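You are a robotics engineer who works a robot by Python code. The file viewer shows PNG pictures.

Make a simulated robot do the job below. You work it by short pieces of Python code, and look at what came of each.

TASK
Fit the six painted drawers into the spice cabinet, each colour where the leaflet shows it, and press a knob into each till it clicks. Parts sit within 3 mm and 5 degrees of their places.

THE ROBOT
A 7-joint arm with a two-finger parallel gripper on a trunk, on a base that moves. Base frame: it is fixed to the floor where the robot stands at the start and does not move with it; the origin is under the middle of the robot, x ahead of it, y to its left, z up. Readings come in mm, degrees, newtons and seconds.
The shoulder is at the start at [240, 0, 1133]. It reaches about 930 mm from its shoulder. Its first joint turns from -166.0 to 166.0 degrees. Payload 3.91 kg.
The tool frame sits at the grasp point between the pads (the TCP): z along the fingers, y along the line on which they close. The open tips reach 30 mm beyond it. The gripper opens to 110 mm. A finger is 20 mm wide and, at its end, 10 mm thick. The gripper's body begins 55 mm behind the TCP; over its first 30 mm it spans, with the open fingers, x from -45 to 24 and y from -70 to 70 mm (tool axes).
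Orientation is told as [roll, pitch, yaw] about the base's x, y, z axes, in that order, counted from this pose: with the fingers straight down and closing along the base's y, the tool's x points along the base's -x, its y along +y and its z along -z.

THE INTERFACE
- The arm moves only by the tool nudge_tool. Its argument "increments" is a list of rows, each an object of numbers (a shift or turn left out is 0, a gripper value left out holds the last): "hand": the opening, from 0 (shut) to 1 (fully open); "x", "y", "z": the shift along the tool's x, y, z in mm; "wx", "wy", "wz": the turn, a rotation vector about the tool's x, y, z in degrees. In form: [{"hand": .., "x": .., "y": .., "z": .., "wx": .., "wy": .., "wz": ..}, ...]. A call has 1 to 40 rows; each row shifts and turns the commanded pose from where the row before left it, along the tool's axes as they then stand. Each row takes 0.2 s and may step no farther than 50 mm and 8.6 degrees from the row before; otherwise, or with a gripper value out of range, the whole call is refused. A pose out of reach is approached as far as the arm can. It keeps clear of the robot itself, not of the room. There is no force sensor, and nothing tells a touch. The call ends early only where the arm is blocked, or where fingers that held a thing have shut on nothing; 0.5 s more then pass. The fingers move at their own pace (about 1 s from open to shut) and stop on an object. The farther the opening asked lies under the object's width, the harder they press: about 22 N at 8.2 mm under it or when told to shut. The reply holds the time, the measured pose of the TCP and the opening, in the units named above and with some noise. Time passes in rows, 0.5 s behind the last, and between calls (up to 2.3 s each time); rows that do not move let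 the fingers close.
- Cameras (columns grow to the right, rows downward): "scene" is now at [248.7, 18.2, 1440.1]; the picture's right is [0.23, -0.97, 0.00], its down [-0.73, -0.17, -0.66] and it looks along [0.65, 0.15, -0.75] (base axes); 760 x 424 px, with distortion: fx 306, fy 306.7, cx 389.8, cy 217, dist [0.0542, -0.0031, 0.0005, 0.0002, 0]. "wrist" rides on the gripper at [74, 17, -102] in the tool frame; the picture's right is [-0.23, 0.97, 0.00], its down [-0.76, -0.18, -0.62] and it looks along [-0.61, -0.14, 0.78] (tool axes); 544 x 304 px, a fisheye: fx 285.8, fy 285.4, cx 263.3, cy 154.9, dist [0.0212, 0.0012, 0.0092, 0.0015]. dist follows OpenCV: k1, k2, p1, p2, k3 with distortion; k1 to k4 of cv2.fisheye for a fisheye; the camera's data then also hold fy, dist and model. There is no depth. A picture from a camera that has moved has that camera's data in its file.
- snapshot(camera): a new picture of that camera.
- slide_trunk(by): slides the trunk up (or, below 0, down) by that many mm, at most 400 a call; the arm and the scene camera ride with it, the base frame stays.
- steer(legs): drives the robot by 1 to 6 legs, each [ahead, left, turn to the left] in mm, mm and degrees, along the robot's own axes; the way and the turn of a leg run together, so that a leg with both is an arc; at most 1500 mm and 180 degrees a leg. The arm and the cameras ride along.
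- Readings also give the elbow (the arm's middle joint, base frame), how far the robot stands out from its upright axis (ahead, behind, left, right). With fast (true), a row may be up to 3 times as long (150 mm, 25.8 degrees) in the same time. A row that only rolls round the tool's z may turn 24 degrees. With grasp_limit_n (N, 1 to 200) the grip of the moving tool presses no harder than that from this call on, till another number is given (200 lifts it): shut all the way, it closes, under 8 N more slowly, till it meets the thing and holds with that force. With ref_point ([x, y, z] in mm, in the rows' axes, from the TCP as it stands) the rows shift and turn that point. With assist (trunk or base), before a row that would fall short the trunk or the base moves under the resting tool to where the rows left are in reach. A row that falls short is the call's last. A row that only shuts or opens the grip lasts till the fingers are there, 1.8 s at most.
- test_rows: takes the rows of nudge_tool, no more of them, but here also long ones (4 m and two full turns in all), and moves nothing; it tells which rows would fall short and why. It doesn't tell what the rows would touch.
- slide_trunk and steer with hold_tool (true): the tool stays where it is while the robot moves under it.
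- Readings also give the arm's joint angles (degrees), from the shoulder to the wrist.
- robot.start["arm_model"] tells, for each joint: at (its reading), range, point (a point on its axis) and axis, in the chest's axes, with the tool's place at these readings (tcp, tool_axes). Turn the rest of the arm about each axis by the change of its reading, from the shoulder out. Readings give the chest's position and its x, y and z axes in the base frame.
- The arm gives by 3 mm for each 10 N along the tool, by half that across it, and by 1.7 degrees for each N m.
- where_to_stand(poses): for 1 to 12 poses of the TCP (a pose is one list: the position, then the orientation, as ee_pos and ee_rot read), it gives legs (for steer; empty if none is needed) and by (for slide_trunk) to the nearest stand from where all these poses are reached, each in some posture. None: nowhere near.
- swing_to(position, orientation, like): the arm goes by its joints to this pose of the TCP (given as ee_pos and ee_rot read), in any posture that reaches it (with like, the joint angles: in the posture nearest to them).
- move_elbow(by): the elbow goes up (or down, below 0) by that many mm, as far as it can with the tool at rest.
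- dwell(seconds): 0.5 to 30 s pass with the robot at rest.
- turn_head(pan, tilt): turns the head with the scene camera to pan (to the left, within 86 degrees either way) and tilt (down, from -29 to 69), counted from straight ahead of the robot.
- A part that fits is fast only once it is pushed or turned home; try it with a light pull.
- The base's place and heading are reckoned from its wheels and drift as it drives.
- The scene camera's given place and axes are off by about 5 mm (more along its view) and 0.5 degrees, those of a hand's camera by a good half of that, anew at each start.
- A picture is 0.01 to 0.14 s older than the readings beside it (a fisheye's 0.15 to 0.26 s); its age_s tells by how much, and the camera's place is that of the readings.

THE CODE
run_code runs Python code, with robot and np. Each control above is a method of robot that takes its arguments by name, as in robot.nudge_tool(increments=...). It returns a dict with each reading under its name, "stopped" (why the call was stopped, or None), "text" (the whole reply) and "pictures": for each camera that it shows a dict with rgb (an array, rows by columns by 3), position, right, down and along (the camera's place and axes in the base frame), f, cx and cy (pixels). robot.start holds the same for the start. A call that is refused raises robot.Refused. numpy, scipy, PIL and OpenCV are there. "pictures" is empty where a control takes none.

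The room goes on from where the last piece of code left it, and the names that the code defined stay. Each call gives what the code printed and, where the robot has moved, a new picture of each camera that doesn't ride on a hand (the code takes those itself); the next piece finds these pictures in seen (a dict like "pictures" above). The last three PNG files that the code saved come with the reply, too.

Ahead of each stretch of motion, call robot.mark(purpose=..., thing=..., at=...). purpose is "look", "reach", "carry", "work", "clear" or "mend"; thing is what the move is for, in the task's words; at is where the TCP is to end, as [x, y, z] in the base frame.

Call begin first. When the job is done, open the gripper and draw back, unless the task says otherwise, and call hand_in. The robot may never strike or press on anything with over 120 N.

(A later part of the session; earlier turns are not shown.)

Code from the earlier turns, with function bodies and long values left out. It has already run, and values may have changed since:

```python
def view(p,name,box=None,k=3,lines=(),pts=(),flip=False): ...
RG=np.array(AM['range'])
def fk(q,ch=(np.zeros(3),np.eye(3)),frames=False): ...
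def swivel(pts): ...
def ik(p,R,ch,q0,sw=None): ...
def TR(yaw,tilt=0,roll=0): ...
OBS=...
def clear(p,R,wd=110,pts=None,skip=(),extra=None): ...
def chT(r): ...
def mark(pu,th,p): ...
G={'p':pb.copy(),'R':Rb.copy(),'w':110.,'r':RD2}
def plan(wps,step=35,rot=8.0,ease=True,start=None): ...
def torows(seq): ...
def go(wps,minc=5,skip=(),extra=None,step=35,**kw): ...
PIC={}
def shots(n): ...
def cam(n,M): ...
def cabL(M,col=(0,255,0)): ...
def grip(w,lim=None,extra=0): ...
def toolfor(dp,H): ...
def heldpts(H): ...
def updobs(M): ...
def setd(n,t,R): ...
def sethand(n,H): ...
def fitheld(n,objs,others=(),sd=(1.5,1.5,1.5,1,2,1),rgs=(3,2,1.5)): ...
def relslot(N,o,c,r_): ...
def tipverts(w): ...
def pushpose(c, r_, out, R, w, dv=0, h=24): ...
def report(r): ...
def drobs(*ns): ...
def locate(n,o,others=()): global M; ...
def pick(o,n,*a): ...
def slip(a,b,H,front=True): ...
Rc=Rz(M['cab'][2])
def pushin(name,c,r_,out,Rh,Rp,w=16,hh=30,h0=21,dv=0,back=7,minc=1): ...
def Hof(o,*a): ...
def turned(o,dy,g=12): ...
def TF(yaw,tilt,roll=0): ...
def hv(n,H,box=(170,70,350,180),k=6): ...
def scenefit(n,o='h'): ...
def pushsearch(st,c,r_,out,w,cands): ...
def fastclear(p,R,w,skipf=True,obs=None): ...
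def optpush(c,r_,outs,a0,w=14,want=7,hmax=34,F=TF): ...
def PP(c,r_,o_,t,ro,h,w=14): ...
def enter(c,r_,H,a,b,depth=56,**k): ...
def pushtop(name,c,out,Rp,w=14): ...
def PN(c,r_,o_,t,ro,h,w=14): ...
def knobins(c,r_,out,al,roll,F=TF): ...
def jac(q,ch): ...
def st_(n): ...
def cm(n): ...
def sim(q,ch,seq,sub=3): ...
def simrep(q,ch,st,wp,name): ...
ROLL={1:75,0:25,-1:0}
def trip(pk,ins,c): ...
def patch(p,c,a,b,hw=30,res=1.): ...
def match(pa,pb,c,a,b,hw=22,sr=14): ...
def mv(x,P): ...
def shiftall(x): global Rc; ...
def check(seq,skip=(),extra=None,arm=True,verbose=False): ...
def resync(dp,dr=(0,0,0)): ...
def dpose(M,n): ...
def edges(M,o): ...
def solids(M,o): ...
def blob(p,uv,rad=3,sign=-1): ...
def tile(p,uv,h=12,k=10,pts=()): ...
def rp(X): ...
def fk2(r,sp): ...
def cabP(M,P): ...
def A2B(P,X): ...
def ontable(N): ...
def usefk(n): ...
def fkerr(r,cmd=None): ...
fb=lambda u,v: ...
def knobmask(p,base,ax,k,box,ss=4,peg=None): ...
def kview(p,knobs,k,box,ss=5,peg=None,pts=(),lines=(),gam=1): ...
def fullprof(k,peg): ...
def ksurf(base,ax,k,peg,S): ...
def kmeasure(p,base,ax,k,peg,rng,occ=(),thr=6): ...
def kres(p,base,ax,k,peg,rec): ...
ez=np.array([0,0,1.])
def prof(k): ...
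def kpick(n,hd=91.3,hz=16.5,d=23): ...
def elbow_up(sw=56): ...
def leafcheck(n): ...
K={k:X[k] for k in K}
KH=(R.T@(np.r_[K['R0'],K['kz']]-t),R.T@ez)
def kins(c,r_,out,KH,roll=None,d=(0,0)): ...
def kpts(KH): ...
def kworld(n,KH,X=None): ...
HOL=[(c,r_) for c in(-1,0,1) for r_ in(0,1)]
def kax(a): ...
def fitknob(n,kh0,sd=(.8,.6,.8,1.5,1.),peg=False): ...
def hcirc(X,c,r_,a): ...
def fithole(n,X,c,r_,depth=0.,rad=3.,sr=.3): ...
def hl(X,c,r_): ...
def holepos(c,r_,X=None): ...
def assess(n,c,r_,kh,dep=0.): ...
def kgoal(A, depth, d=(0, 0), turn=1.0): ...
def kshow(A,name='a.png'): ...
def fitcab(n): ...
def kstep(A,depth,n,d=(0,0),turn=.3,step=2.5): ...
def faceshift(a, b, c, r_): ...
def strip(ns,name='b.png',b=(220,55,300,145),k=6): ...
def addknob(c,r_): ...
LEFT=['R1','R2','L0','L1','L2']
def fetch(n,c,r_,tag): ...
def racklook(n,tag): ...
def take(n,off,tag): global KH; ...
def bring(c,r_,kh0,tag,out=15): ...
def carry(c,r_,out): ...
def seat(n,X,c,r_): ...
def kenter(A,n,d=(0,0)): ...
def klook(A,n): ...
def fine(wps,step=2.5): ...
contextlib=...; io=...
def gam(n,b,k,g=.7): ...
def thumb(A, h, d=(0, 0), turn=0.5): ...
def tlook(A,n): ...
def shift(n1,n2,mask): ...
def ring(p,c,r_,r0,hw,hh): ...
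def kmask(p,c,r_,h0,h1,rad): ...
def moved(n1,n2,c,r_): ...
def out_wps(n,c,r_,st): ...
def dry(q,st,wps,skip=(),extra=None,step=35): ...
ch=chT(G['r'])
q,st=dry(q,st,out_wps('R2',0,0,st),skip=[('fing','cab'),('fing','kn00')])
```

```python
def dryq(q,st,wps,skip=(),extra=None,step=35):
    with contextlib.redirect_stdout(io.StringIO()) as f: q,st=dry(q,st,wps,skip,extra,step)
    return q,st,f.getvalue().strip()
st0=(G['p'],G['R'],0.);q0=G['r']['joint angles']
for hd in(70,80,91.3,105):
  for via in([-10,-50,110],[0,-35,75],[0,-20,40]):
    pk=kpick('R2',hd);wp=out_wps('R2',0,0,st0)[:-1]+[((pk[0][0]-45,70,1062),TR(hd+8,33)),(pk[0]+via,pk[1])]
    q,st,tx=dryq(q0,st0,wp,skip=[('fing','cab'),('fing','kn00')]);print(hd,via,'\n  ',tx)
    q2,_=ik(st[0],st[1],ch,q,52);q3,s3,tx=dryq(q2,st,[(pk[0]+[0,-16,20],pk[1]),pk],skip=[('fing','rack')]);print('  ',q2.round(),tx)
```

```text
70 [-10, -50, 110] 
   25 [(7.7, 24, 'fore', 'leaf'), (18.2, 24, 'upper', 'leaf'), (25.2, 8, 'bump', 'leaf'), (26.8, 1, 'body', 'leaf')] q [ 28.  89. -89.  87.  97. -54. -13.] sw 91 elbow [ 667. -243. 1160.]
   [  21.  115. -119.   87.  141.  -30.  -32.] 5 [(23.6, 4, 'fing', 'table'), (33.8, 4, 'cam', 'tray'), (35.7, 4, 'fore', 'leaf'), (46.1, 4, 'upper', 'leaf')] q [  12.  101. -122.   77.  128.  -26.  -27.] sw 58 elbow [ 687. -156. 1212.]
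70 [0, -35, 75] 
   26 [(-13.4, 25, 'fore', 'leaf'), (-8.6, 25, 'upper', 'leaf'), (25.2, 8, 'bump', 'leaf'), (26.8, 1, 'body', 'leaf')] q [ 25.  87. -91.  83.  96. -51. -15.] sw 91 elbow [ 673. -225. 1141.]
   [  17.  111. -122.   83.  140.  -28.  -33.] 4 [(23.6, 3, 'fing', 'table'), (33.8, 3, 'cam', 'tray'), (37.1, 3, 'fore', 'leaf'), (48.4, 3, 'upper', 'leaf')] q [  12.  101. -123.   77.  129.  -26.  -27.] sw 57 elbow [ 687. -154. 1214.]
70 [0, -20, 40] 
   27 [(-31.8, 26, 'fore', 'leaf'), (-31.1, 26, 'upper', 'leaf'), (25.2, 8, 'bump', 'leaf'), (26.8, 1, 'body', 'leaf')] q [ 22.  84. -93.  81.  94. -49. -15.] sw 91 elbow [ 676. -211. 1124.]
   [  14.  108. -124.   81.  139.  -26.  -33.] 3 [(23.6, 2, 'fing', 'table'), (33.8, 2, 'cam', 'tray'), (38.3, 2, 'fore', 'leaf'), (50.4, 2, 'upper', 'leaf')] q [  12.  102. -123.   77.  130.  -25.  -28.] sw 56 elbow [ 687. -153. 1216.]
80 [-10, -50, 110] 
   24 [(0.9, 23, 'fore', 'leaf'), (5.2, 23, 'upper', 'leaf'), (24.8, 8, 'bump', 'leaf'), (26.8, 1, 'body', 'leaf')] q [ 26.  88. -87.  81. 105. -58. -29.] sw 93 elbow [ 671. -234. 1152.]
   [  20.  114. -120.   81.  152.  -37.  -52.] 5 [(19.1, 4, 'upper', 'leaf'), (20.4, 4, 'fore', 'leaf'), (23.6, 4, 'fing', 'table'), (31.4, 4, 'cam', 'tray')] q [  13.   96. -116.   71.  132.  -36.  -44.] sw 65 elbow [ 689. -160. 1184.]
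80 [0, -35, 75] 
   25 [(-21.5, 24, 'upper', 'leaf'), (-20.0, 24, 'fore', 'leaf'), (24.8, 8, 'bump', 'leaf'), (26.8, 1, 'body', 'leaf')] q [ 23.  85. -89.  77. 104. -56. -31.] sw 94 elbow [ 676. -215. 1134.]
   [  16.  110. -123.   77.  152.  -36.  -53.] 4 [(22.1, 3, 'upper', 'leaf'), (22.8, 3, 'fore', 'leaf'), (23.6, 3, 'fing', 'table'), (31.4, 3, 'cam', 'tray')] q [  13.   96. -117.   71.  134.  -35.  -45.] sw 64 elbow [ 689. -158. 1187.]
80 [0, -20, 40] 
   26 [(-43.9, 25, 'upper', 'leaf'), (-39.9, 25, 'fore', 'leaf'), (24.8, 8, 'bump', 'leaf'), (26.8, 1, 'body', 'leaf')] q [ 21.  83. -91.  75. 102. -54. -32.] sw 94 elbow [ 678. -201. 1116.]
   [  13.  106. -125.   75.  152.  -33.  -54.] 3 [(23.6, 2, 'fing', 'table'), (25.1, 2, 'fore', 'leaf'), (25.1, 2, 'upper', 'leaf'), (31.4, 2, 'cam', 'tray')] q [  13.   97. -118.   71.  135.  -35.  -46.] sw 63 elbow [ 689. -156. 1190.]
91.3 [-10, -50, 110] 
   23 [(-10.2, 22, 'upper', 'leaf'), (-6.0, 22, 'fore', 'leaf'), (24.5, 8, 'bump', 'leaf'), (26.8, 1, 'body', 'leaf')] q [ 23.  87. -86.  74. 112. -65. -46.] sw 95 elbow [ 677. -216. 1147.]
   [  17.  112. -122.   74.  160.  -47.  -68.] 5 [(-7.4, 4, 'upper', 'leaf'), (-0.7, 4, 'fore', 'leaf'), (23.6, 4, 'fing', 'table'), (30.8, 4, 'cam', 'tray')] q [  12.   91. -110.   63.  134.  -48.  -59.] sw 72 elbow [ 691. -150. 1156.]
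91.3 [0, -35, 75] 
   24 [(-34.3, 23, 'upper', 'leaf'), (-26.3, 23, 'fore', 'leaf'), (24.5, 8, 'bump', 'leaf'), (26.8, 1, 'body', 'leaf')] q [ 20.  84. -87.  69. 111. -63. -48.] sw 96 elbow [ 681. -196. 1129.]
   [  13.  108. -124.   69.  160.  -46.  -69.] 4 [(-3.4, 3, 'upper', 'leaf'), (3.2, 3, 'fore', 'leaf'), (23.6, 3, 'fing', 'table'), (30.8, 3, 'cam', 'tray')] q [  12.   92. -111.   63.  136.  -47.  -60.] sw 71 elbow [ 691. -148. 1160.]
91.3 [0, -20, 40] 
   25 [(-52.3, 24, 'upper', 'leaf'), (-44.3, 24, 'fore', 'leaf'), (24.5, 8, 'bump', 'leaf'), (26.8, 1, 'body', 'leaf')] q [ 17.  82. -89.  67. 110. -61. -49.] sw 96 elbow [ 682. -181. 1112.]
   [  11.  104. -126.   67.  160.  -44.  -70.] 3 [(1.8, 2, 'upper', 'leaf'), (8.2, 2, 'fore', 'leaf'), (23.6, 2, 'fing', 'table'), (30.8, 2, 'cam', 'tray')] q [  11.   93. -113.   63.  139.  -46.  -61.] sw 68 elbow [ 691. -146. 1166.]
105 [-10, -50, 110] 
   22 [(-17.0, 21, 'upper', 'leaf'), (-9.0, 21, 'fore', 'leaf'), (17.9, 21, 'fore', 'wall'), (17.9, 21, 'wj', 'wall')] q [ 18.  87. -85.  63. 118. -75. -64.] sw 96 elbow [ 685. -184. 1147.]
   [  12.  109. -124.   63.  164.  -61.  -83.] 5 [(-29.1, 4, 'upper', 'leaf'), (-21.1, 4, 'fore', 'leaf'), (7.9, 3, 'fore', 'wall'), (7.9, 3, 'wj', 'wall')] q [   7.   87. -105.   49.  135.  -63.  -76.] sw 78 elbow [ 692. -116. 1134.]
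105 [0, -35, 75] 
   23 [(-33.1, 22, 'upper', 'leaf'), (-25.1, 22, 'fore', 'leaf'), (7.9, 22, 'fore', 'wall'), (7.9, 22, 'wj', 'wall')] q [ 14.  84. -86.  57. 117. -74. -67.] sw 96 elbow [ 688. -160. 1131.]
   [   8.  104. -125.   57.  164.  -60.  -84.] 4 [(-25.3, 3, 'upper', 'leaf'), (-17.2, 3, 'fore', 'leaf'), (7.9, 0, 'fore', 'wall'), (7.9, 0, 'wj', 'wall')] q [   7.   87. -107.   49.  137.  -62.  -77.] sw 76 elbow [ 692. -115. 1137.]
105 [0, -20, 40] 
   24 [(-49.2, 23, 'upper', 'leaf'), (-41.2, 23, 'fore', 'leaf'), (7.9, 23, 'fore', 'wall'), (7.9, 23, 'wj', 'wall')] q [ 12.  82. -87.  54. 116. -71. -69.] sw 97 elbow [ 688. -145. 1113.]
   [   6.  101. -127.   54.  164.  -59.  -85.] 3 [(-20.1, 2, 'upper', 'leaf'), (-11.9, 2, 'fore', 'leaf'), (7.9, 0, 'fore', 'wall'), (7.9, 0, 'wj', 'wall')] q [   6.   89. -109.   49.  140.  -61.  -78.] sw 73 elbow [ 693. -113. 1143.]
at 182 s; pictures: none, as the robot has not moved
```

```python
print(list(OBS))
def carry2(pk,KH,c,r_,out,hd):
    ins=kins(c,r_,out,KH)
    return [(pk[0]+[0,0,18],None,None,14),(pk[0]+[0,-8,85],None),((.5*(pk[0][0]+835),70,1060),TR(hd+15,32)),((805,-140,1082),TF(-45,25,10)),((728,-288,1068),TF(-12,35,25 if c>=0 else 5))]+([((718,-255,ins[0][2]+25),TF(0,48,55))] if c==1 else [])+[(ins[0]+[-9,-6,10],ins[1]),(*ins,None,12)]
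def out2(n,c,r_,st,hd):
    pk=kpick(n,hd);return out_wps(n,c,r_,st)[:-1]+[((.5*(pk[0][0]+880),120,1052),TR(hd+4,36))]
def trial(n,c0,r0,c,r_,hd,q0,st0,sw=52):
    pk=kpick(n,hd,17.2);q,st,tx=dryq(q0,st0,out2(n,c0,r0,st0,hd),skip=[('fing','cab'),('fing','kn%d%d'%(c0,r0))]);print(n,hd,'\n  ',tx)
    q2,_=ik(st[0],st[1],ch,q,sw);q3,s3,tx=dryq(q2,st,[(pk[0]+[0,-16,20],pk[1]),pk],skip=[('fing','rack')]);print('  ',q2.round(),fk(q2,ch)[2][3][2].round(),tx)
    KH=(pk[1].T@(np.r_[K[n],K['kz']]-pk[0]),pk[1].T@ez)
    q4,s4,tx=dryq(q3,(*pk,18),carry2(pk,KH,c,r_,15,hd),extra=np.array([KH[0]-8*KH[1],KH[0]]),skip=[('held','rack'),('held','table'),('fing','rack'),('held','cab')]);print('  ',tx);return q4,s4
for hd in(50,58,65,72): trial('R2',0,0,1,0,hd,q0,st0)
```

```text
['table', 'wall', 'leaf', 'cab', 'leaf2', 'post', 'rod', 'red', 'toy', 'tubes', 'lid', 'strut', 'slats', 'handle', 'tray', 'strut2', 'rack', 'kn-10', 'kn00']
R2 50 
   24 [(25.4, 8, 'bump', 'leaf'), (26.8, 1, 'body', 'leaf'), (28.2, 4, 'fing', 'lid'), (40.3, 0, 'fing', 'kn-10')] q [ 35.  95. -86.  99.  88. -58.  12.] sw 89 elbow [ 646. -285. 1194.]
   [  31.  122. -112.   99.  120.  -31.    3.] 1343.0 7 [(24.3, 6, 'fing', 'table'), (34.9, 6, 'fore', 'leaf'), (51.6, 6, 'cam', 'tray'), (62.2, 6, 'upper', 'leaf')] q [  11.  104. -123.   85.   86.  -24.   33.] sw 56 elbow [ 685. -149. 1229.]
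   32 [(7.9, 27, 'held', 'kn00'), (10.3, 27, 'fing', 'kn00'), (17.0, 24, 'held', 'lid'), (20.5, 31, 'fing', 'cab')] q [ 130.   40. -111.  127.   97.  -46. -158.] sw 135 elbow [ 218. -300.  877.]
R2 58 
   23 [(24.9, 8, 'bump', 'leaf'), (26.8, 1, 'body', 'leaf'), (28.5, 4, 'fing', 'lid'), (40.3, 0, 'fing', 'kn-10')] q [ 35.  93. -85.  96.  94. -58.  -1.] sw 91 elbow [ 647. -285. 1188.]
   [  30.  121. -113.   96.  132.  -32.  -16.] 1339.0 7 [(24.3, 6, 'fing', 'table'), (41.2, 6, 'fore', 'leaf'), (42.3, 6, 'cam', 'tray'), (63.7, 4, 'body', 'wall')] q [  11.  105. -126.   83.  107.  -20.    7.] sw 53 elbow [ 684. -146. 1234.]
   32 [(7.9, 27, 'held', 'kn00'), (10.2, 27, 'fing', 'kn00'), (17.2, 24, 'held', 'lid'), (20.5, 31, 'fing', 'cab')] q [ 129.   40. -111.  127.   97.  -46. -158.] sw 135 elbow [ 218. -301.  878.]
R2 65 
   22 [(24.1, 8, 'bump', 'leaf'), (26.8, 1, 'body', 'leaf'), (29.2, 4, 'fing', 'lid'), (39.3, 21, 'fore', 'leaf')] q [ 34.  93. -85.  93. 100. -60. -11.] sw 92 elbow [ 649. -282. 1183.]
   [  30.  121. -114.   93.  141.  -35.  -31.] 1334.0 7 [(24.3, 6, 'fing', 'table'), (36.9, 6, 'cam', 'tray'), (38.5, 6, 'fore', 'leaf'), (54.8, 6, 'upper', 'leaf')] q [  12.  102. -123.   80.  120.  -23.  -14.] sw 56 elbow [ 686. -154. 1221.]
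   31 [(7.8, 26, 'held', 'kn00'), (10.3, 26, 'fing', 'kn00'), (17.1, 23, 'held', 'lid'), (20.5, 30, 'fing', 'cab')] q [ 129.   40. -111.  127.   97.  -45. -158.] sw 134 elbow [ 217. -303.  880.]
R2 72 
   22 [(25.6, 8, 'bump', 'leaf'), (26.8, 1, 'body', 'leaf'), (28.1, 4, 'fing', 'lid'), (35.3, 21, 'fore', 'leaf')] q [ 33.  92. -84.  90. 104. -62. -22.] sw 93 elbow [ 652. -276. 1177.]
   [  29.  120. -115.   90.  148.  -39.  -44.] 1330.0 7 [(24.3, 6, 'fing', 'table'), (31.4, 6, 'fore', 'leaf'), (33.7, 6, 'cam', 'tray'), (37.7, 6, 'upper', 'leaf')] q [  13.   99. -120.   76.  127.  -29.  -30.] sw 61 elbow [ 687. -160. 1203.]
   31 [(8.0, 26, 'held', 'kn00'), (10.2, 26, 'fing', 'kn00'), (17.5, 23, 'held', 'lid'), (20.5, 30, 'fing', 'cab')] q [ 129.   41. -111.  127.   98.  -45. -158.] sw 134 elbow [ 217. -305.  881.]
at 182 s; pictures: none, as the robot has not moved
```

```python
def fetch(n,c,r_,tag,hd):
    pk=kpick(n,hd);mark('reach','knob',pk[0])
    go(out2(n,c,r_,(G['p'],G['R'],G['w']),hd),minc=8,skip=[('fing','cab'),('fing','kn%d%d'%(c,r_))]);elbow_up(52)
    go([(pk[0]-pk[1][:,2]*25.6,pk[1])],minc=8);shots(tag);usefk(tag);return racklook(n,tag)
def elbow_up(sw=56):
    r=G['r'];ch=chT(r);q=np.array(r['joint angles']);q2,_=ik(G['p'],G['R'],ch,q,sw);dz=min(fk(q2,ch)[2][3][2],1320)-fk(q,ch)[2][3][2]
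    if dz>15: r=robot.move_elbow(by=float(dz));report(r)
    print('swivel',swivel(fk(np.array(r['joint angles']),chT(r))[2]))
def take(n,off,tag,hd):
    global KH
    pk=kpick(n,hd,hz=17.2);go([(pk[0]-off,pk[1])],minc=3,step=14,skip=[('fing','rack')]);r=grip(0);shots(tag);usefk(tag);LEFT.remove(n)
    if abs(r['grip_width']-17.8)>1: raise RuntimeError('width')
    t=G['p']+off;KH=(G['R'].T@(np.r_[K[n],K['kz']]-t),G['R'].T@ez);print(KH,'fk',PIC['w'+tag]['fk'][0]-G['p']);return np.r_[KH[0],38,0]
G['held']=0
off=fetch('R2',0,0,'73',62)
```

```text
23 rows; clearance [(25.6, 8, 'bump', 'leaf'), (26.8, 1, 'body', 'leaf'), (28.1, 4, 'fing', 'lid'), (40.2, 22, 'fore', 'leaf'), (40.3, 0, 'fing', 'kn-10')] q [ 35.  93. -85.  94.  97. -59.  -7.] sw 91
stopped None | p [ 905.3  120.  1051.5] err [-0.8  0.  -0.5] [ 0.13  0.3  -0.06] fk [-0.91 -0.39  0.47] [ 0.11  0.3  -0.08] w 31.8 q [ 35.  91. -83.  95.  96. -61.  -6.] elbow [ 649. -283. 1175.] cz 1162.4
stopped None | p [ 905.   120.1 1051.8] err [-1.1  0.1 -0.2] [ 0.01  0.26 -0.02] fk [-1.2  -0.12  0.86] [0.06 0.15 0.03] w 31.8 q [  32.  117. -108.   95.  129.  -37.  -19.] elbow [ 629. -252. 1316.] cz 1163.3
swivel 58.30710882671677
6 rows; clearance [(27.2, 5, 'fing', 'rack'), (43.7, 5, 'fing', 'table'), (47.1, 5, 'fore', 'leaf'), (51.5, 5, 'cam', 'tray'), (67.4, 5, 'body', 'wall')] q [  15.  105. -121.   86.  111.  -23.   -2.] sw 57
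stopped None | p [925.1 202.3 912.3] err [ 0.4 -1.8 -1.2] [0.13 0.02 0.06] fk [-0.4  -0.83  0.56] [ 0.09 -0.04  0.04] w 31.8 q [  16.  104. -120.   86.  110.  -24.   -1.] elbow [ 678. -175. 1232.] cz 1162.2
vis-cmd [-1.59 -1.38  0.67] vis-fk [-1.18 -0.55  0.11] [75, 82, 77, 0]
at 190 s; pictures: scene, a.png
```

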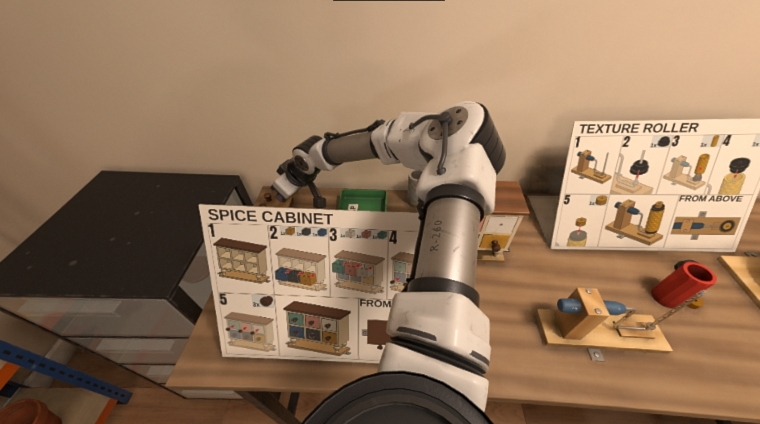

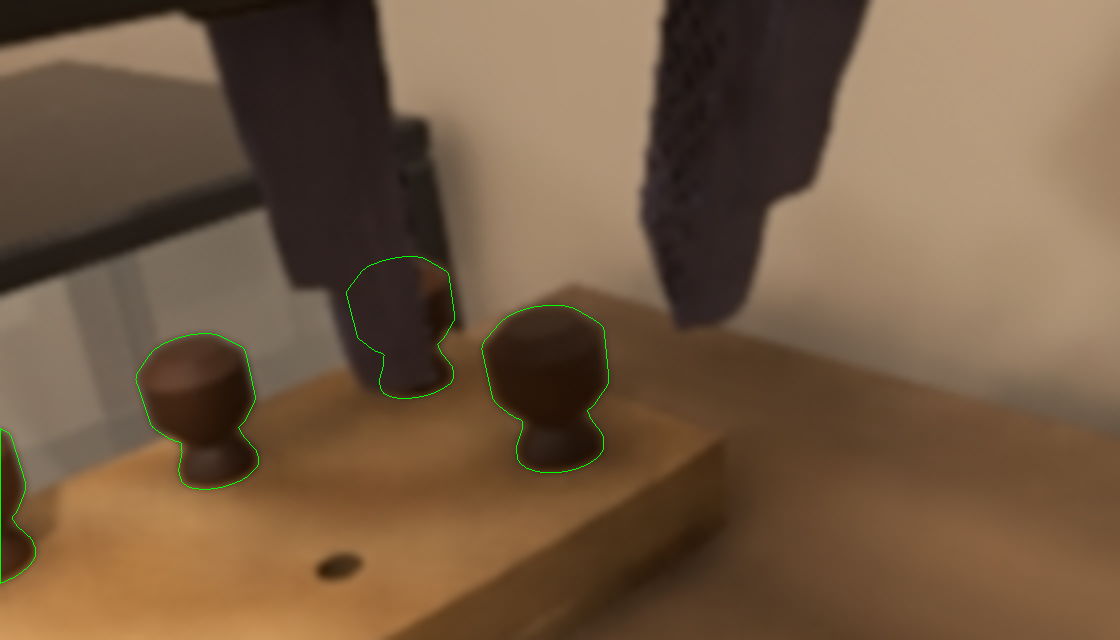

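```python
kh0=take('R2',off,'74',62);strip(['57','74'],'a.png')
def carry2(pk,KH,c,r_,out,hd,via=((718,-250,38),(0,46,58))):
    ins=kins(c,r_,out,KH)
    return [(pk[0]+[0,0,18],None,None,14),(pk[0]+[0,-8,85],None),((.5*(pk[0][0]+835),70,1060),TR(min(hd+15,100),32)),((805,-140,1082),TF(-45,25,10)),((728,-288,1068),TF(-12,35,25 if c>=0 else 5))]+([(np.add(via[0],[0,0,ins[0][2]]),TF(*via[1]))] if c==1 else [])+[(ins[0]+[-9,-6,10],ins[1]),(*ins,None,12)]
for via in(((718,-255,25),(0,48,55)),((718,-255,40),(0,46,55)),((716,-250,42),(0,46,58)),((714,-255,45),(0,48,55))):
    dry(G['r']['joint angles'],(G['p'],G['R'],18),carry2((G['p'],G['R']),KH,1,0,15,62,via),extra=np.array([KH[0]-8*KH[1],KH[0]]),skip=[('held','rack'),('held','table'),('fing','rack'),('held','cab')])
```

```text
3 rows; clearance [(23.6, 2, 'fing', 'table'), (32.9, 2, 'fore', 'leaf'), (39.2, 2, 'cam', 'tray'), (44.3, 2, 'upper', 'leaf'), (58.4, 2, 'body', 'wall')] q [  13.  100. -120.   81.  108.  -25.   -2.] sw 60
stopped None | p [932.3 218.9 894.6] err [-1.4 -0.4  1.2] [ 0.09 -0.05  0.2 ] fk [ 0.21 -0.82  0.84] [ 0.07 -0.04  0.07] w 31.8 q [  13.  101. -120.   81.  109.  -24.   -2.] elbow [ 689. -160. 1211.] cz 1162.2
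stopped None | p [932.3 218.8 894.6] err [-1.4 -0.5  1.2] [ 0.09 -0.05  0.2 ] fk [ 0.21 -0.76  0.88] [ 0.11  0.02 -0.01] w 17.8 q [  13.  101. -120.   81.  109.  -24.   -2.] elbow [ 689. -160. 1211.] cz 1162.2
(array([10.59,  0.  , 36.55]), array([-0.62,  0.  , -0.79])) fk [ 0.21 -0.76  0.88]
31 [(7.9, 26, 'held', 'kn00'), (10.3, 26, 'fing', 'kn00'), (17.0, 23, 'held', 'lid'), (20.5, 30, 'fing', 'cab')] q [ 130.   40. -111.  127.   97.  -46. -158.] sw 134 elbow [ 218. -300.  878.]
31 [(12.4, 26, 'fing', 'kn00'), (17.5, 23, 'held', 'lid'), (20.0, 26, 'held', 'kn00'), (20.5, 30, 'fing', 'cab')] q [ 130.   39. -111.  127.   97.  -46. -158.] sw 135 elbow [ 219. -297.  876.]
31 [(17.1, 27, 'fing', 'kn00'), (19.7, 23, 'held', 'lid'), (20.5, 30, 'fing', 'cab'), (23.5, 27, 'fore', 'handle')] q [ 130.   39. -111.  127.   97.  -47. -158.] sw 135 elbow [ 219. -296.  874.]
31 [(18.2, 27, 'fing', 'kn00'), (19.8, 23, 'held', 'lid'), (20.5, 30, 'fing', 'cab'), (25.0, 19, 'bump', 'leaf')] q [ 130.   40. -111.  127.   97.  -46. -158.] sw 135 elbow [ 218. -299.  877.]
at 191 s; pictures: scene, a.png
```

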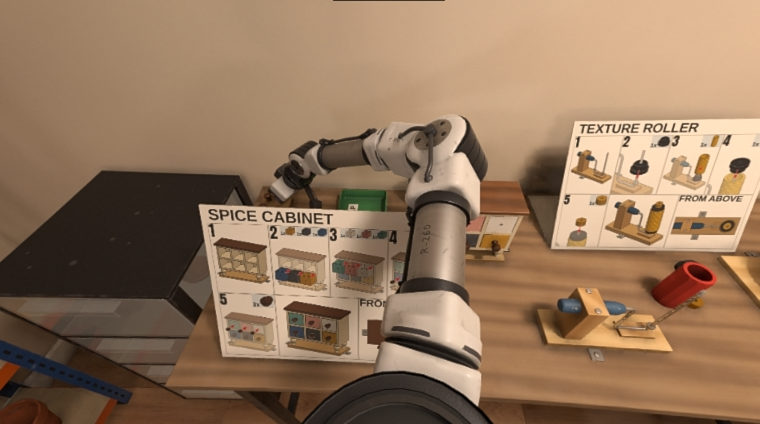

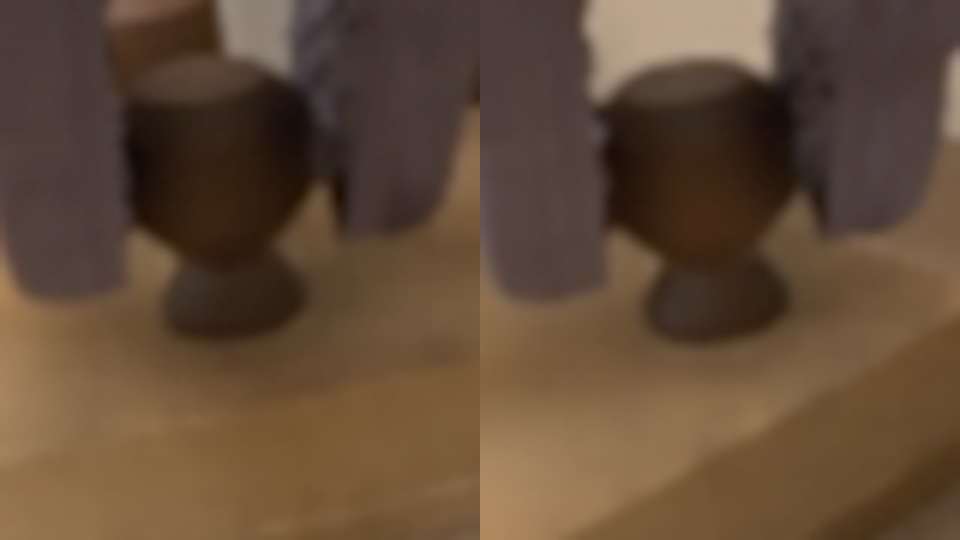

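```python
VIA=((714,-252,45),(0,47,57))
def bring(c,r_,kh0,tag,hd,out=15):
    mark('carry','knob',kins(c,r_,0,KH)[0])
    go(carry2((G['p'],G['R']),KH,c,r_,out,hd,VIA),minc=5,extra=np.array([KH[0]-8*KH[1],KH[0]]),skip=[('held','rack'),('held','table'),('fing','rack')]);shots(tag);usefk(tag)
    kh=fitknob(tag,kh0,sd=(.6,.6,.6,.6,1.))['kh'];A=assess(tag,c,r_,kh);kshow(A);view(cam('w'+tag,A['X']),'b.png',(0,0,544,260),2.5,cabL(A['X']),[holepos(*h) for h in HOL],flip=True);return A
A=bring(1,0,kh0,'75',62)
```

```text
31 rows; clearance [(7.0, 30, 'held', 'cab'), (17.8, 27, 'fing', 'kn00'), (20.5, 23, 'held', 'lid'), (20.5, 30, 'fing', 'cab'), (24.8, 19, 'bump', 'leaf')] q [ 130.   39. -111.  127.   97.  -46. -158.] sw 135
Traceback (most recent call last):
  File "code125", line 6, in <module>
    A=bring(1,0,kh0,'75',62)
  File "code125", line 4, in bring
    go(carry2((G['p'],G['R']),KH,c,r_,out,hd,VIA),minc=5,extra=np.array([KH[0]-8*KH[1],KH[0]]),skip=[('held','rack'),('held','table'),('fing','rack')]);shots(tag);usefk(tag)
    ~~^^^^^^^^^^^^^^^^^^^^^^^^^^^^^^^^^^^^^^^^^^^^^^^^^^^^^^^^^^^^^^^^^^^^^^^^^^^^^^^^^^^^^^^^^^^^^^^^^^^^^^^^^^^^^^^^^^^^^^^^^^^^^^^^^^^^^^^^^^^^^^^^^
  File "code14", line 52, in go
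    return run(seq,**kw)
  File "code14", line 45, in run
    if 'every row is in reach' not in t['text']: raise RuntimeError(t['text'])
                                                 ^^^^^^^^^^^^^^^^^^^^^^^^^^^^^
RuntimeError: would fall short: row 29 (row 29: the arm would meet the robot's body; short by 8.0 mm and 2.0 degrees; another posture of the arm reaches the last pose; with assist the robot looks for a place from which the rows are in reach)
at 191 s; pictures: scene
```

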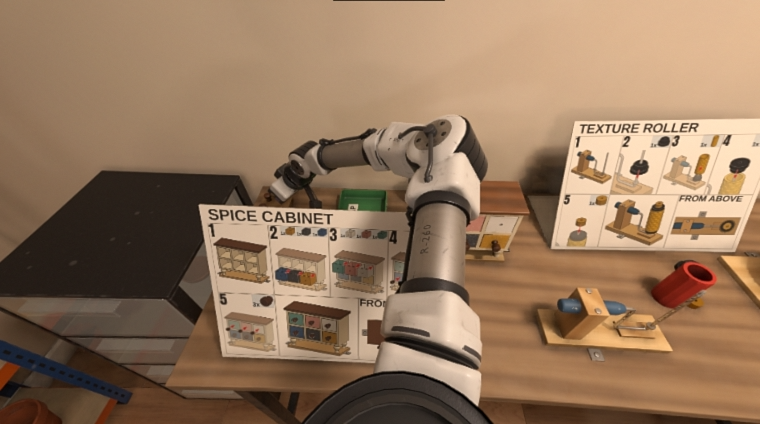

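```python
for roll in(35,45,50,55,60,65,70):
    ROLL[1]=roll;via=((716,-255,45),(0,47,roll*.8))
    wp=carry2((G['p'],G['R']),KH,1,0,15,62,via);print(roll)
    dry(G['r']['joint angles'],(G['p'],G['R'],18),wp,extra=np.array([KH[0]-8*KH[1],KH[0]]),skip=[('held','rack'),('held','table'),('fing','rack'),('held','cab')])
    ins=kins(1,0,15,KH);print('   ',clear(*ins,18)[:3],robot.test_rows(increments=torows(plan(wp)))['text'][:110])
```

```text
35
30 [(-0.2, 27, 'body', 'leaf'), (9.8, 28, 'wr', 'leaf'), (11.5, 27, 'bump', 'leaf'), (15.4, 26, 'fing', 'kn00')] q [ 115.   59. -108.  140.   56.  -43. -137.] sw 116 elbow [ 239. -400.  969.]
    [(10.7, 'wr', 'leaf'), (14.5, 'body', 'leaf'), (20.5, 'fing', 'cab')] every row is in reach
45
30 [(0.6, 27, 'body', 'leaf'), (14.0, 26, 'fing', 'kn00'), (17.0, 27, 'bump', 'leaf'), (20.5, 29, 'fing', 'cab')] q [ 117.   59. -109.  137.   67.  -38. -141.] sw 116 elbow [ 229. -393.  965.]
    [(14.0, 'body', 'leaf'), (20.5, 'fing', 'cab'), (22.9, 'wr', 'leaf')] every row is in reach
50
30 [(6.8, 27, 'body', 'leaf'), (13.4, 26, 'fing', 'kn00'), (20.1, 27, 'bump', 'leaf'), (20.5, 29, 'fing', 'cab')] q [ 118.   57. -109.  135.   74.  -37. -145.] sw 116 elbow [ 224. -387.  958.]
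    [(14.2, 'body', 'leaf'), (20.5, 'fing', 'cab'), (27.0, 'bump', 'leaf')] every row is in reach
55
30 [(12.0, 28, 'body', 'leaf'), (12.9, 26, 'fing', 'kn00'), (20.5, 29, 'fing', 'cab'), (22.4, 23, 'held', 'lid')] q [ 120.   55. -109.  134.   80.  -37. -149.] sw 119 elbow [ 220. -375.  945.]
    [(15.9, 'body', 'leaf'), (20.5, 'fing', 'cab'), (28.9, 'bump', 'leaf')] every row is in reach
60
30 [(13.0, 26, 'fing', 'kn00'), (17.5, 28, 'body', 'leaf'), (20.2, 23, 'held', 'lid'), (20.5, 29, 'fing', 'cab')] q [ 122.   51. -110.  132.   86.  -39. -152.] sw 123 elbow [ 218. -358.  927.]
    [(20.2, 'body', 'leaf'), (20.5, 'fing', 'cab'), (30.4, 'fing', 'kn00')] every row is in reach
65
30 [(13.1, 26, 'fing', 'kn00'), (19.0, 23, 'held', 'lid'), (20.5, 29, 'fing', 'cab'), (23.3, 26, 'held', 'kn00')] q [ 125.   47. -110.  131.   90.  -41. -155.] sw 127 elbow [ 217. -337.  907.]
    [(20.5, 'fing', 'cab'), (25.7, 'body', 'leaf'), (31.5, 'fing', 'kn00')] every row is in reach
70
31 [(12.3, 27, 'fing', 'kn00'), (19.0, 24, 'held', 'lid'), (20.5, 30, 'fing', 'cab'), (22.7, 19, 'bump', 'leaf')] q [ 128.   43. -110.  129.   93.  -44. -157.] sw 132 elbow [ 217. -315.  889.]
    [(20.5, 'fing', 'cab'), (31.6, 'body', 'leaf'), (32.5, 'fing', 'kn00')] would fall short: row 29 (row 29: the arm would meet the robot's body; short by 10.0 mm and 2.0 degrees; anoth
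at 191 s; pictures: scene
```

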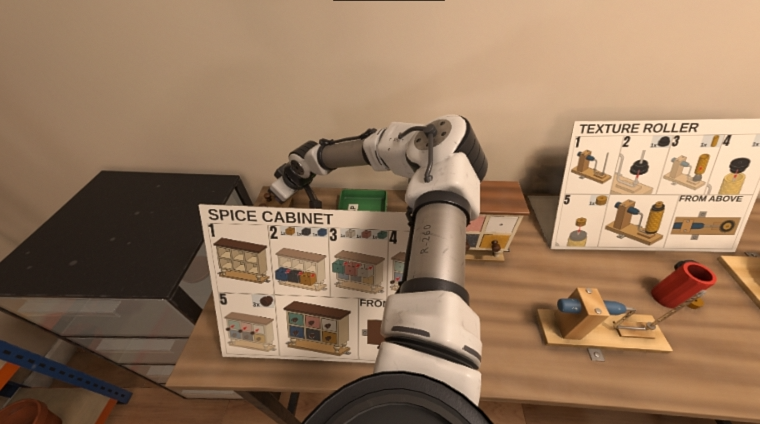

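```python
ROLL[1]=60;VIA=((714,-255,46),(0,47,53))
A=bring(1,0,kh0,'75',62)
```

```text
30 rows; clearance [(7.0, 29, 'held', 'cab'), (15.3, 26, 'fing', 'kn00'), (17.6, 28, 'body', 'leaf'), (19.9, 23, 'held', 'lid'), (20.5, 29, 'fing', 'cab')] q [ 123.   50. -109.  132.   85.  -40. -152.] sw 124
stopped None | p [ 730.1 -196.4  923.3] err [ 0.2 -1.3 -0. ] [-0.09 -0.04  0.14] fk [ 0.41 -1.46  0.79] [-0.03 -0.09  0.03] w 17.8 q [ 143.   19. -111.  132.   74.  -72. -160.] elbow [ 274. -195.  815.] cz 1163.9
rms 0.73 71
  kh [10.42  0.26 36.53 37.07  0.46] +- [0.16 0.06 0.28 0.47 0.32]
vis-fk [-1.47 -1.35 -0.31] [-0.22  0.22  0.07] vis-cmd [-1.06 -2.82  0.47] 155 117
hole [ 0.   -0.17  0.19  3.01] tip-hole [-8.3  -2.48 -0.14] foot-hole [-16.3   -2.65  -0.1 ] axis deg [-1.18  0.23]
at 199 s; pictures: scene, a.png, b.png
```

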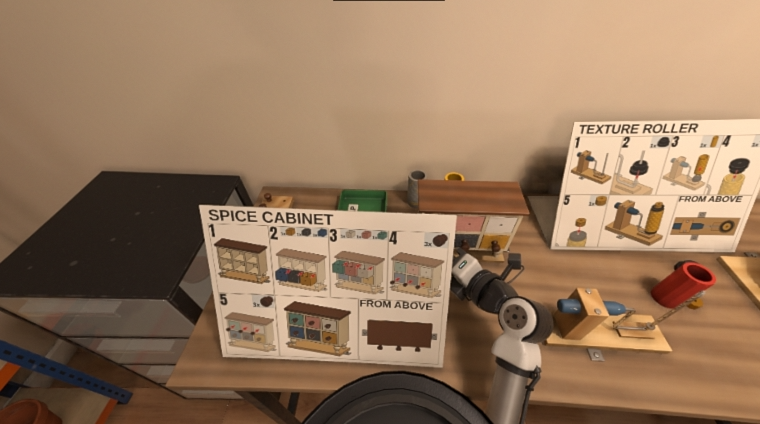

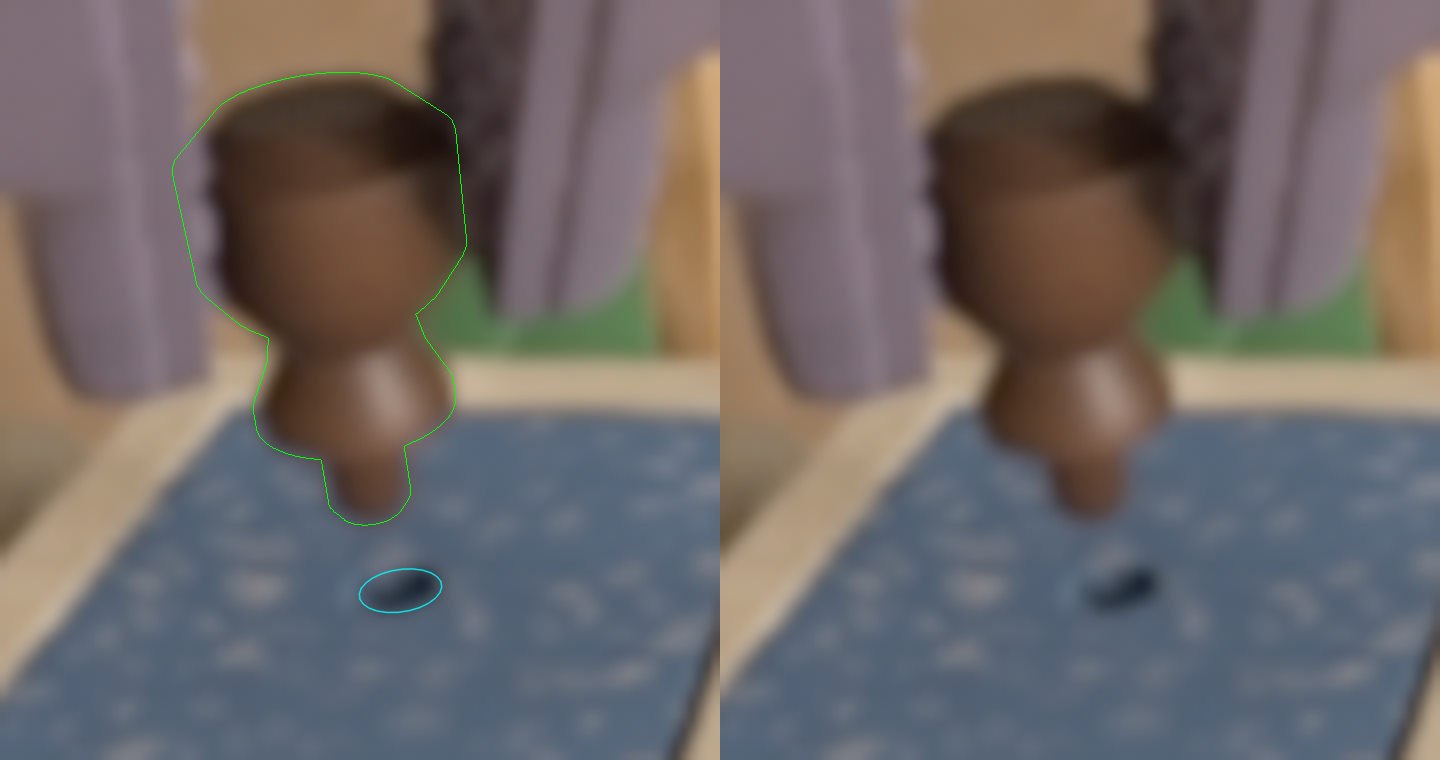

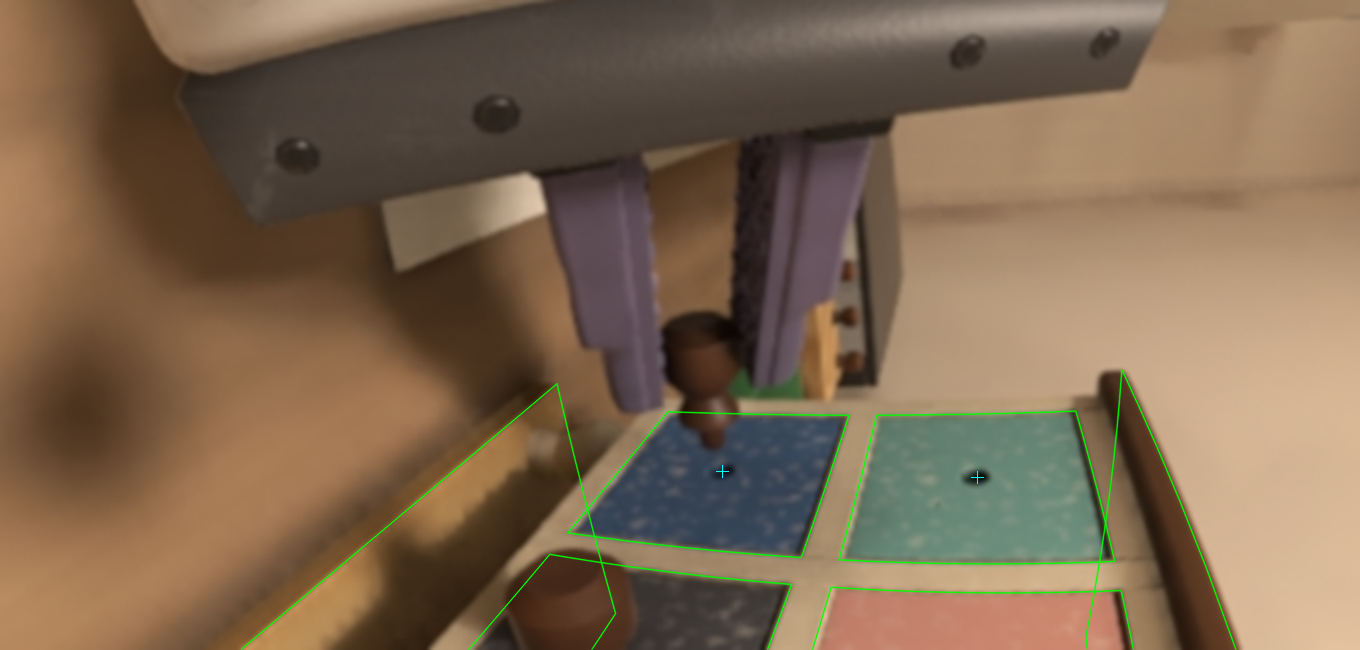

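```python
r=G['r'];ch=chT(r);pts=fk(np.array(r['joint angles']),ch)[2];print(np.round(pts),swivel(pts));print(clear(G['p'],G['R'],18,pts)[:10]);print(OBS['table']);print(r['text'])
leafcheck('75')
seq=plan([kgoal(A,15,(0,0),.5)],2.5);print(robot.test_rows(increments=torows(seq))['text']);check(seq)
print(RG)
```

```text
[[ 333. -108. 1264.]
 [ 333. -108. 1164.]
 [ 305. -129. 1062.]
 [ 271. -197.  819.]
 [ 376. -245.  854.]
 [ 571. -309.  988.]
 [ 625. -270.  966.]] 160.0492137630745
[(20.2, 'body', 'leaf'), (20.5, 'fing', 'cab'), (30.4, 'fing', 'kn00'), (31.0, 'bump', 'leaf'), (34.4, 'fore', 'table'), (38.5, 'wr', 'leaf'), (41.8, 'body', 'table'), (47.6, 'fore', 'handle'), (48.0, 'wj', 'handle'), (51.7, 'cam', 'kn-10')]
(array([  485., -1290.,   790.]), array([1030.,  320.,  840.]), array([[1., 0., 0.],
       [0., 1., 0.],
       [0., 0., 1.]]), array([0., 0., 0.]))
time_s: 199.1
ee_pos: [748.8, -104.7, 923.3]
ee_rot: [-70.4, 23.3, 140.6]
grip_width: 17.8
joint angles: [142.6, 18.6, -111.4, 131.9, 74.3, -72.2, -159.6]
elbow: [296.1, -159.2, 814.7]
joints allow a turn about the tool's z of: [330.0, 0.0]
trunk travel left (down, up): [-678.0, 5.0]
robot x, y, heading: [103.7, -94.9, 7.4]
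stands out: [667.0, 340.0, 340.0, 340.0]
chest position: [244.3, -79.2, 1163.9]
chest axes: [[0.9918, 0.1278, 0.0], [-0.1278, 0.9918, 0.0001], [0.0, -0.0001, 1.0]]
head pan, tilt: [3.1, 47.9]
leaflet shift [(np.float64(-0.2), np.float64(0.1)), (np.float64(-0.3), np.float64(0.1)), (np.float64(-0.2), np.float64(0.2))]
every row is in reach
11 rows; clearance [(-2.8, 10, 'fing', 'cab'), (20.1, 10, 'fing', 'kn00'), (20.8, 0, 'body', 'leaf'), (31.8, 0, 'bump', 'leaf'), (33.0, 10, 'body', 'kn00')] q [ 123.   35. -105.  130.   78.  -53. -153.] sw 141
[[-164.  164.]
 [ -66.  124.]
 [-147.  147.]
 [   2.  147.]
 [-164.  164.]
 [-115.  115.]
 [-172.  172.]]
at 199 s; pictures: scene
```

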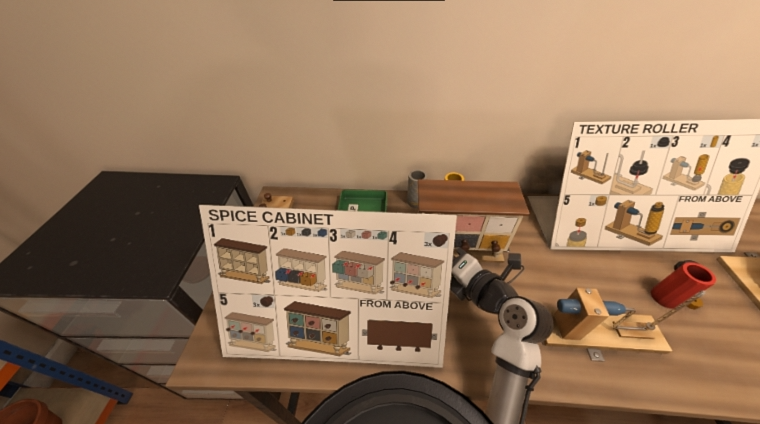

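```python
def out_wps(n,c,r_,st):
    pk=kpick(n);p,R,w=st
    first=[(p-Rc[:,0]*24+[0,-4,2],R,32,16),((714,-255,p[2]+46),TF(0,47,53))] if c==1 else [(p-Rc[:,0]*34,R,32,20)]
    return first+[((728,-288,1066),TF(-12,35,25 if c>=0 else 5),32),((810,-130,1082),TF(-45,25,10)),None]
st0=(*kgoal(A,10,(0,0),.5),32.);q0=np.array(r['joint angles'])
for sw in(160,135,120,105,90):
    q1,_=ik(st0[0],st0[1],ch,q0,sw);pts=fk(q1,ch)[2];print(sw,q1.round(),pts[3].round(),clear(st0[0],st0[1],18,pts,skip=[('fing','cab')])[:5])
    trial('L0',1,0,-1,1,80,q1,st0)
```

```text
160 [ 136.   18. -107.  130.   72.  -70. -158.] [ 283. -204.  819.] [(22.9, 'fing', 'kn00'), (26.7, 'fore', 'table'), (32.3, 'body', 'leaf'), (38.0, 'body', 'kn00'), (40.6, 'cam', 'kn-10')]
L0 80 
   23 [(-9.0, 22, 'fore', 'leaf'), (16.2, 1, 'body', 'leaf'), (17.5, 3, 'fing', 'kn00'), (26.0, 1, 'bump', 'leaf')] q [ 34.  80. -73.  96.  96. -75. -24.] sw 109 elbow [ 648. -278. 1114.]
   [  32.  121. -113.   96.  151.  -40.  -51.] 1339.0 7 [(24.3, 6, 'fing', 'table'), (30.1, 6, 'fore', 'leaf'), (56.7, 6, 'cam', 'tray'), (61.8, 6, 'upper', 'leaf')] q [  12.  103. -122.   89.  124.  -23.  -25.] sw 58 elbow [ 686. -151. 1229.]
   27 [(14.1, 23, 'held', 'lid'), (18.9, 19, 'bump', 'leaf'), (20.5, 26, 'fing', 'cab'), (25.2, 23, 'fing', 'lid')] q [ 111.   85.  -98.  138.   51.  -44. -140.] sw 92 elbow [ 237. -455. 1126.]
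135 [ 123.   40. -106.  130.   80.  -48. -152.] [ 242. -316.  882.] [(22.9, 'fing', 'kn00'), (32.3, 'body', 'leaf'), (38.0, 'body', 'kn00'), (40.6, 'cam', 'kn-10'), (41.8, 'body', 'table')]
L0 80 
   23 [(15.7, 22, 'fore', 'leaf'), (16.2, 1, 'body', 'leaf'), (17.5, 3, 'fing', 'kn00'), (26.0, 1, 'bump', 'leaf')] q [ 35.  86. -79.  96. 102. -69. -25.] sw 100 elbow [ 646. -288. 1148.]
   [  32.  121. -113.   96.  151.  -40.  -51.] 1339.0 7 [(24.3, 6, 'fing', 'table'), (30.1, 6, 'fore', 'leaf'), (56.7, 6, 'cam', 'tray'), (61.8, 6, 'upper', 'leaf')] q [  12.  103. -122.   89.  124.  -23.  -25.] sw 58 elbow [ 686. -151. 1229.]
   27 [(14.1, 23, 'held', 'lid'), (18.9, 19, 'bump', 'leaf'), (20.5, 26, 'fing', 'cab'), (25.2, 23, 'fing', 'lid')] q [ 111.   85.  -98.  138.   51.  -44. -140.] sw 92 elbow [ 237. -455. 1126.]
120 [ 117.   53. -109.  130.   84.  -35. -149.] [ 236. -374.  938.] [(22.9, 'fing', 'kn00'), (32.3, 'body', 'leaf'), (38.0, 'body', 'kn00'), (40.6, 'cam', 'kn-10'), (41.8, 'body', 'table')]
L0 80 
   23 [(16.2, 1, 'body', 'leaf'), (17.5, 3, 'fing', 'kn00'), (26.0, 1, 'bump', 'leaf'), (30.1, 11, 'fing', 'lid')] q [ 36.  91. -83.  96. 107. -64. -27.] sw 94 elbow [ 644. -292. 1176.]
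   [  32.  121. -113.   96.  151.  -40.  -51.] 1339.0 7 [(24.3, 6, 'fing', 'table'), (30.1, 6, 'fore', 'leaf'), (56.7, 6, 'cam', 'tray'), (61.8, 6, 'upper', 'leaf')] q [  12.  103. -122.   89.  124.  -23.  -25.] sw 58 elbow [ 686. -151. 1229.]
   27 [(14.1, 23, 'held', 'lid'), (18.9, 19, 'bump', 'leaf'), (20.5, 26, 'fing', 'cab'), (25.2, 23, 'fing', 'lid')] q [ 111.   85.  -98.  138.   51.  -44. -140.] sw 92 elbow [ 237. -455. 1126.]
105 [ 112.   66. -112.  130.   88.  -21. -147.] [ 246. -421. 1004.] [(22.9, 'fing', 'kn00'), (32.3, 'body', 'leaf'), (38.0, 'body', 'kn00'), (40.6, 'cam', 'kn-10'), (41.8, 'body', 'table')]
L0 80 
   23 [(16.2, 1, 'body', 'leaf'), (17.5, 3, 'fing', 'kn00'), (26.0, 1, 'bump', 'leaf'), (30.1, 11, 'fing', 'lid')] q [ 36.  93. -85.  96. 109. -63. -27.] sw 92 elbow [ 644. -292. 1184.]
   [  32.  121. -113.   96.  151.  -40.  -51.] 1339.0 7 [(24.3, 6, 'fing', 'table'), (30.1, 6, 'fore', 'leaf'), (56.7, 6, 'cam', 'tray'), (61.8, 6, 'upper', 'leaf')] q [  12.  103. -122.   89.  124.  -23.  -25.] sw 58 elbow [ 686. -151. 1229.]
   27 [(14.1, 23, 'held', 'lid'), (18.9, 19, 'bump', 'leaf'), (20.5, 26, 'fing', 'cab'), (25.2, 23, 'fing', 'lid')] q [ 111.   85.  -98.  138.   51.  -44. -140.] sw 92 elbow [ 237. -455. 1126.]
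90 [ 106.   78. -117.  130.   96.   -8. -149.] [ 270. -453. 1074.] [(22.9, 'fing', 'kn00'), (32.3, 'body', 'leaf'), (38.0, 'body', 'kn00'), (40.6, 'cam', 'kn-10'), (41.8, 'body', 'table')]
L0 80 
   23 [(16.2, 1, 'body', 'leaf'), (17.5, 3, 'fing', 'kn00'), (26.0, 1, 'bump', 'leaf'), (30.1, 11, 'fing', 'lid')] q [ 36.  93. -85.  96. 109. -62. -27.] sw 91 elbow [ 643. -292. 1186.]
   [  32.  121. -113.   96.  151.  -40.  -51.] 1339.0 7 [(24.3, 6, 'fing', 'table'), (30.1, 6, 'fore', 'leaf'), (56.7, 6, 'cam', 'tray'), (61.8, 6, 'upper', 'leaf')] q [  12.  103. -122.   89.  124.  -23.  -25.] sw 58 elbow [ 686. -151. 1229.]
   27 [(14.1, 23, 'held', 'lid'), (18.9, 19, 'bump', 'leaf'), (20.5, 26, 'fing', 'cab'), (25.2, 23, 'fing', 'lid')] q [ 111.   85.  -98.  138.   51.  -44. -140.] sw 92 elbow [ 237. -455. 1126.]
at 199 s; pictures: none, as the robot has not moved
```

```python
r=robot.move_elbow(by=150.);report(r);shots('76');usefk('76')
kh=fitknob('76',kh0,sd=(.6,.6,.6,.6,1.))['kh'];A=assess('76',1,0,kh);kshow(A)
```

```text
stopped None | p [ 730.2 -196.5  923.3] err [ 0.3 -1.3 -0. ] [-0.09 -0.04  0.14] fk [ 0.08 -1.77  0.34] [-0.02  0.04 -0.  ] w 17.8 q [ 143.   19. -111.  132.   74.  -72. -160.] elbow [ 274. -195.  815.] cz 1163.9
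rms 0.66 70
  kh [10.54  0.2  36.39 37.4   0.57] +- [0.16 0.06 0.28 0.48 0.32]
vis-fk [-1.69 -3.68 -0.47] [ 0.13 -0.08 -0.53] vis-cmd [-1.62 -5.46 -0.13] 152 110
hole [0.   0.45 0.18 2.92] tip-hole [-8.79 -6.12 -0.29] foot-hole [-16.79  -6.16  -0.33] axis deg [-0.35 -0.28]
at 200 s; pictures: scene, a.png
```

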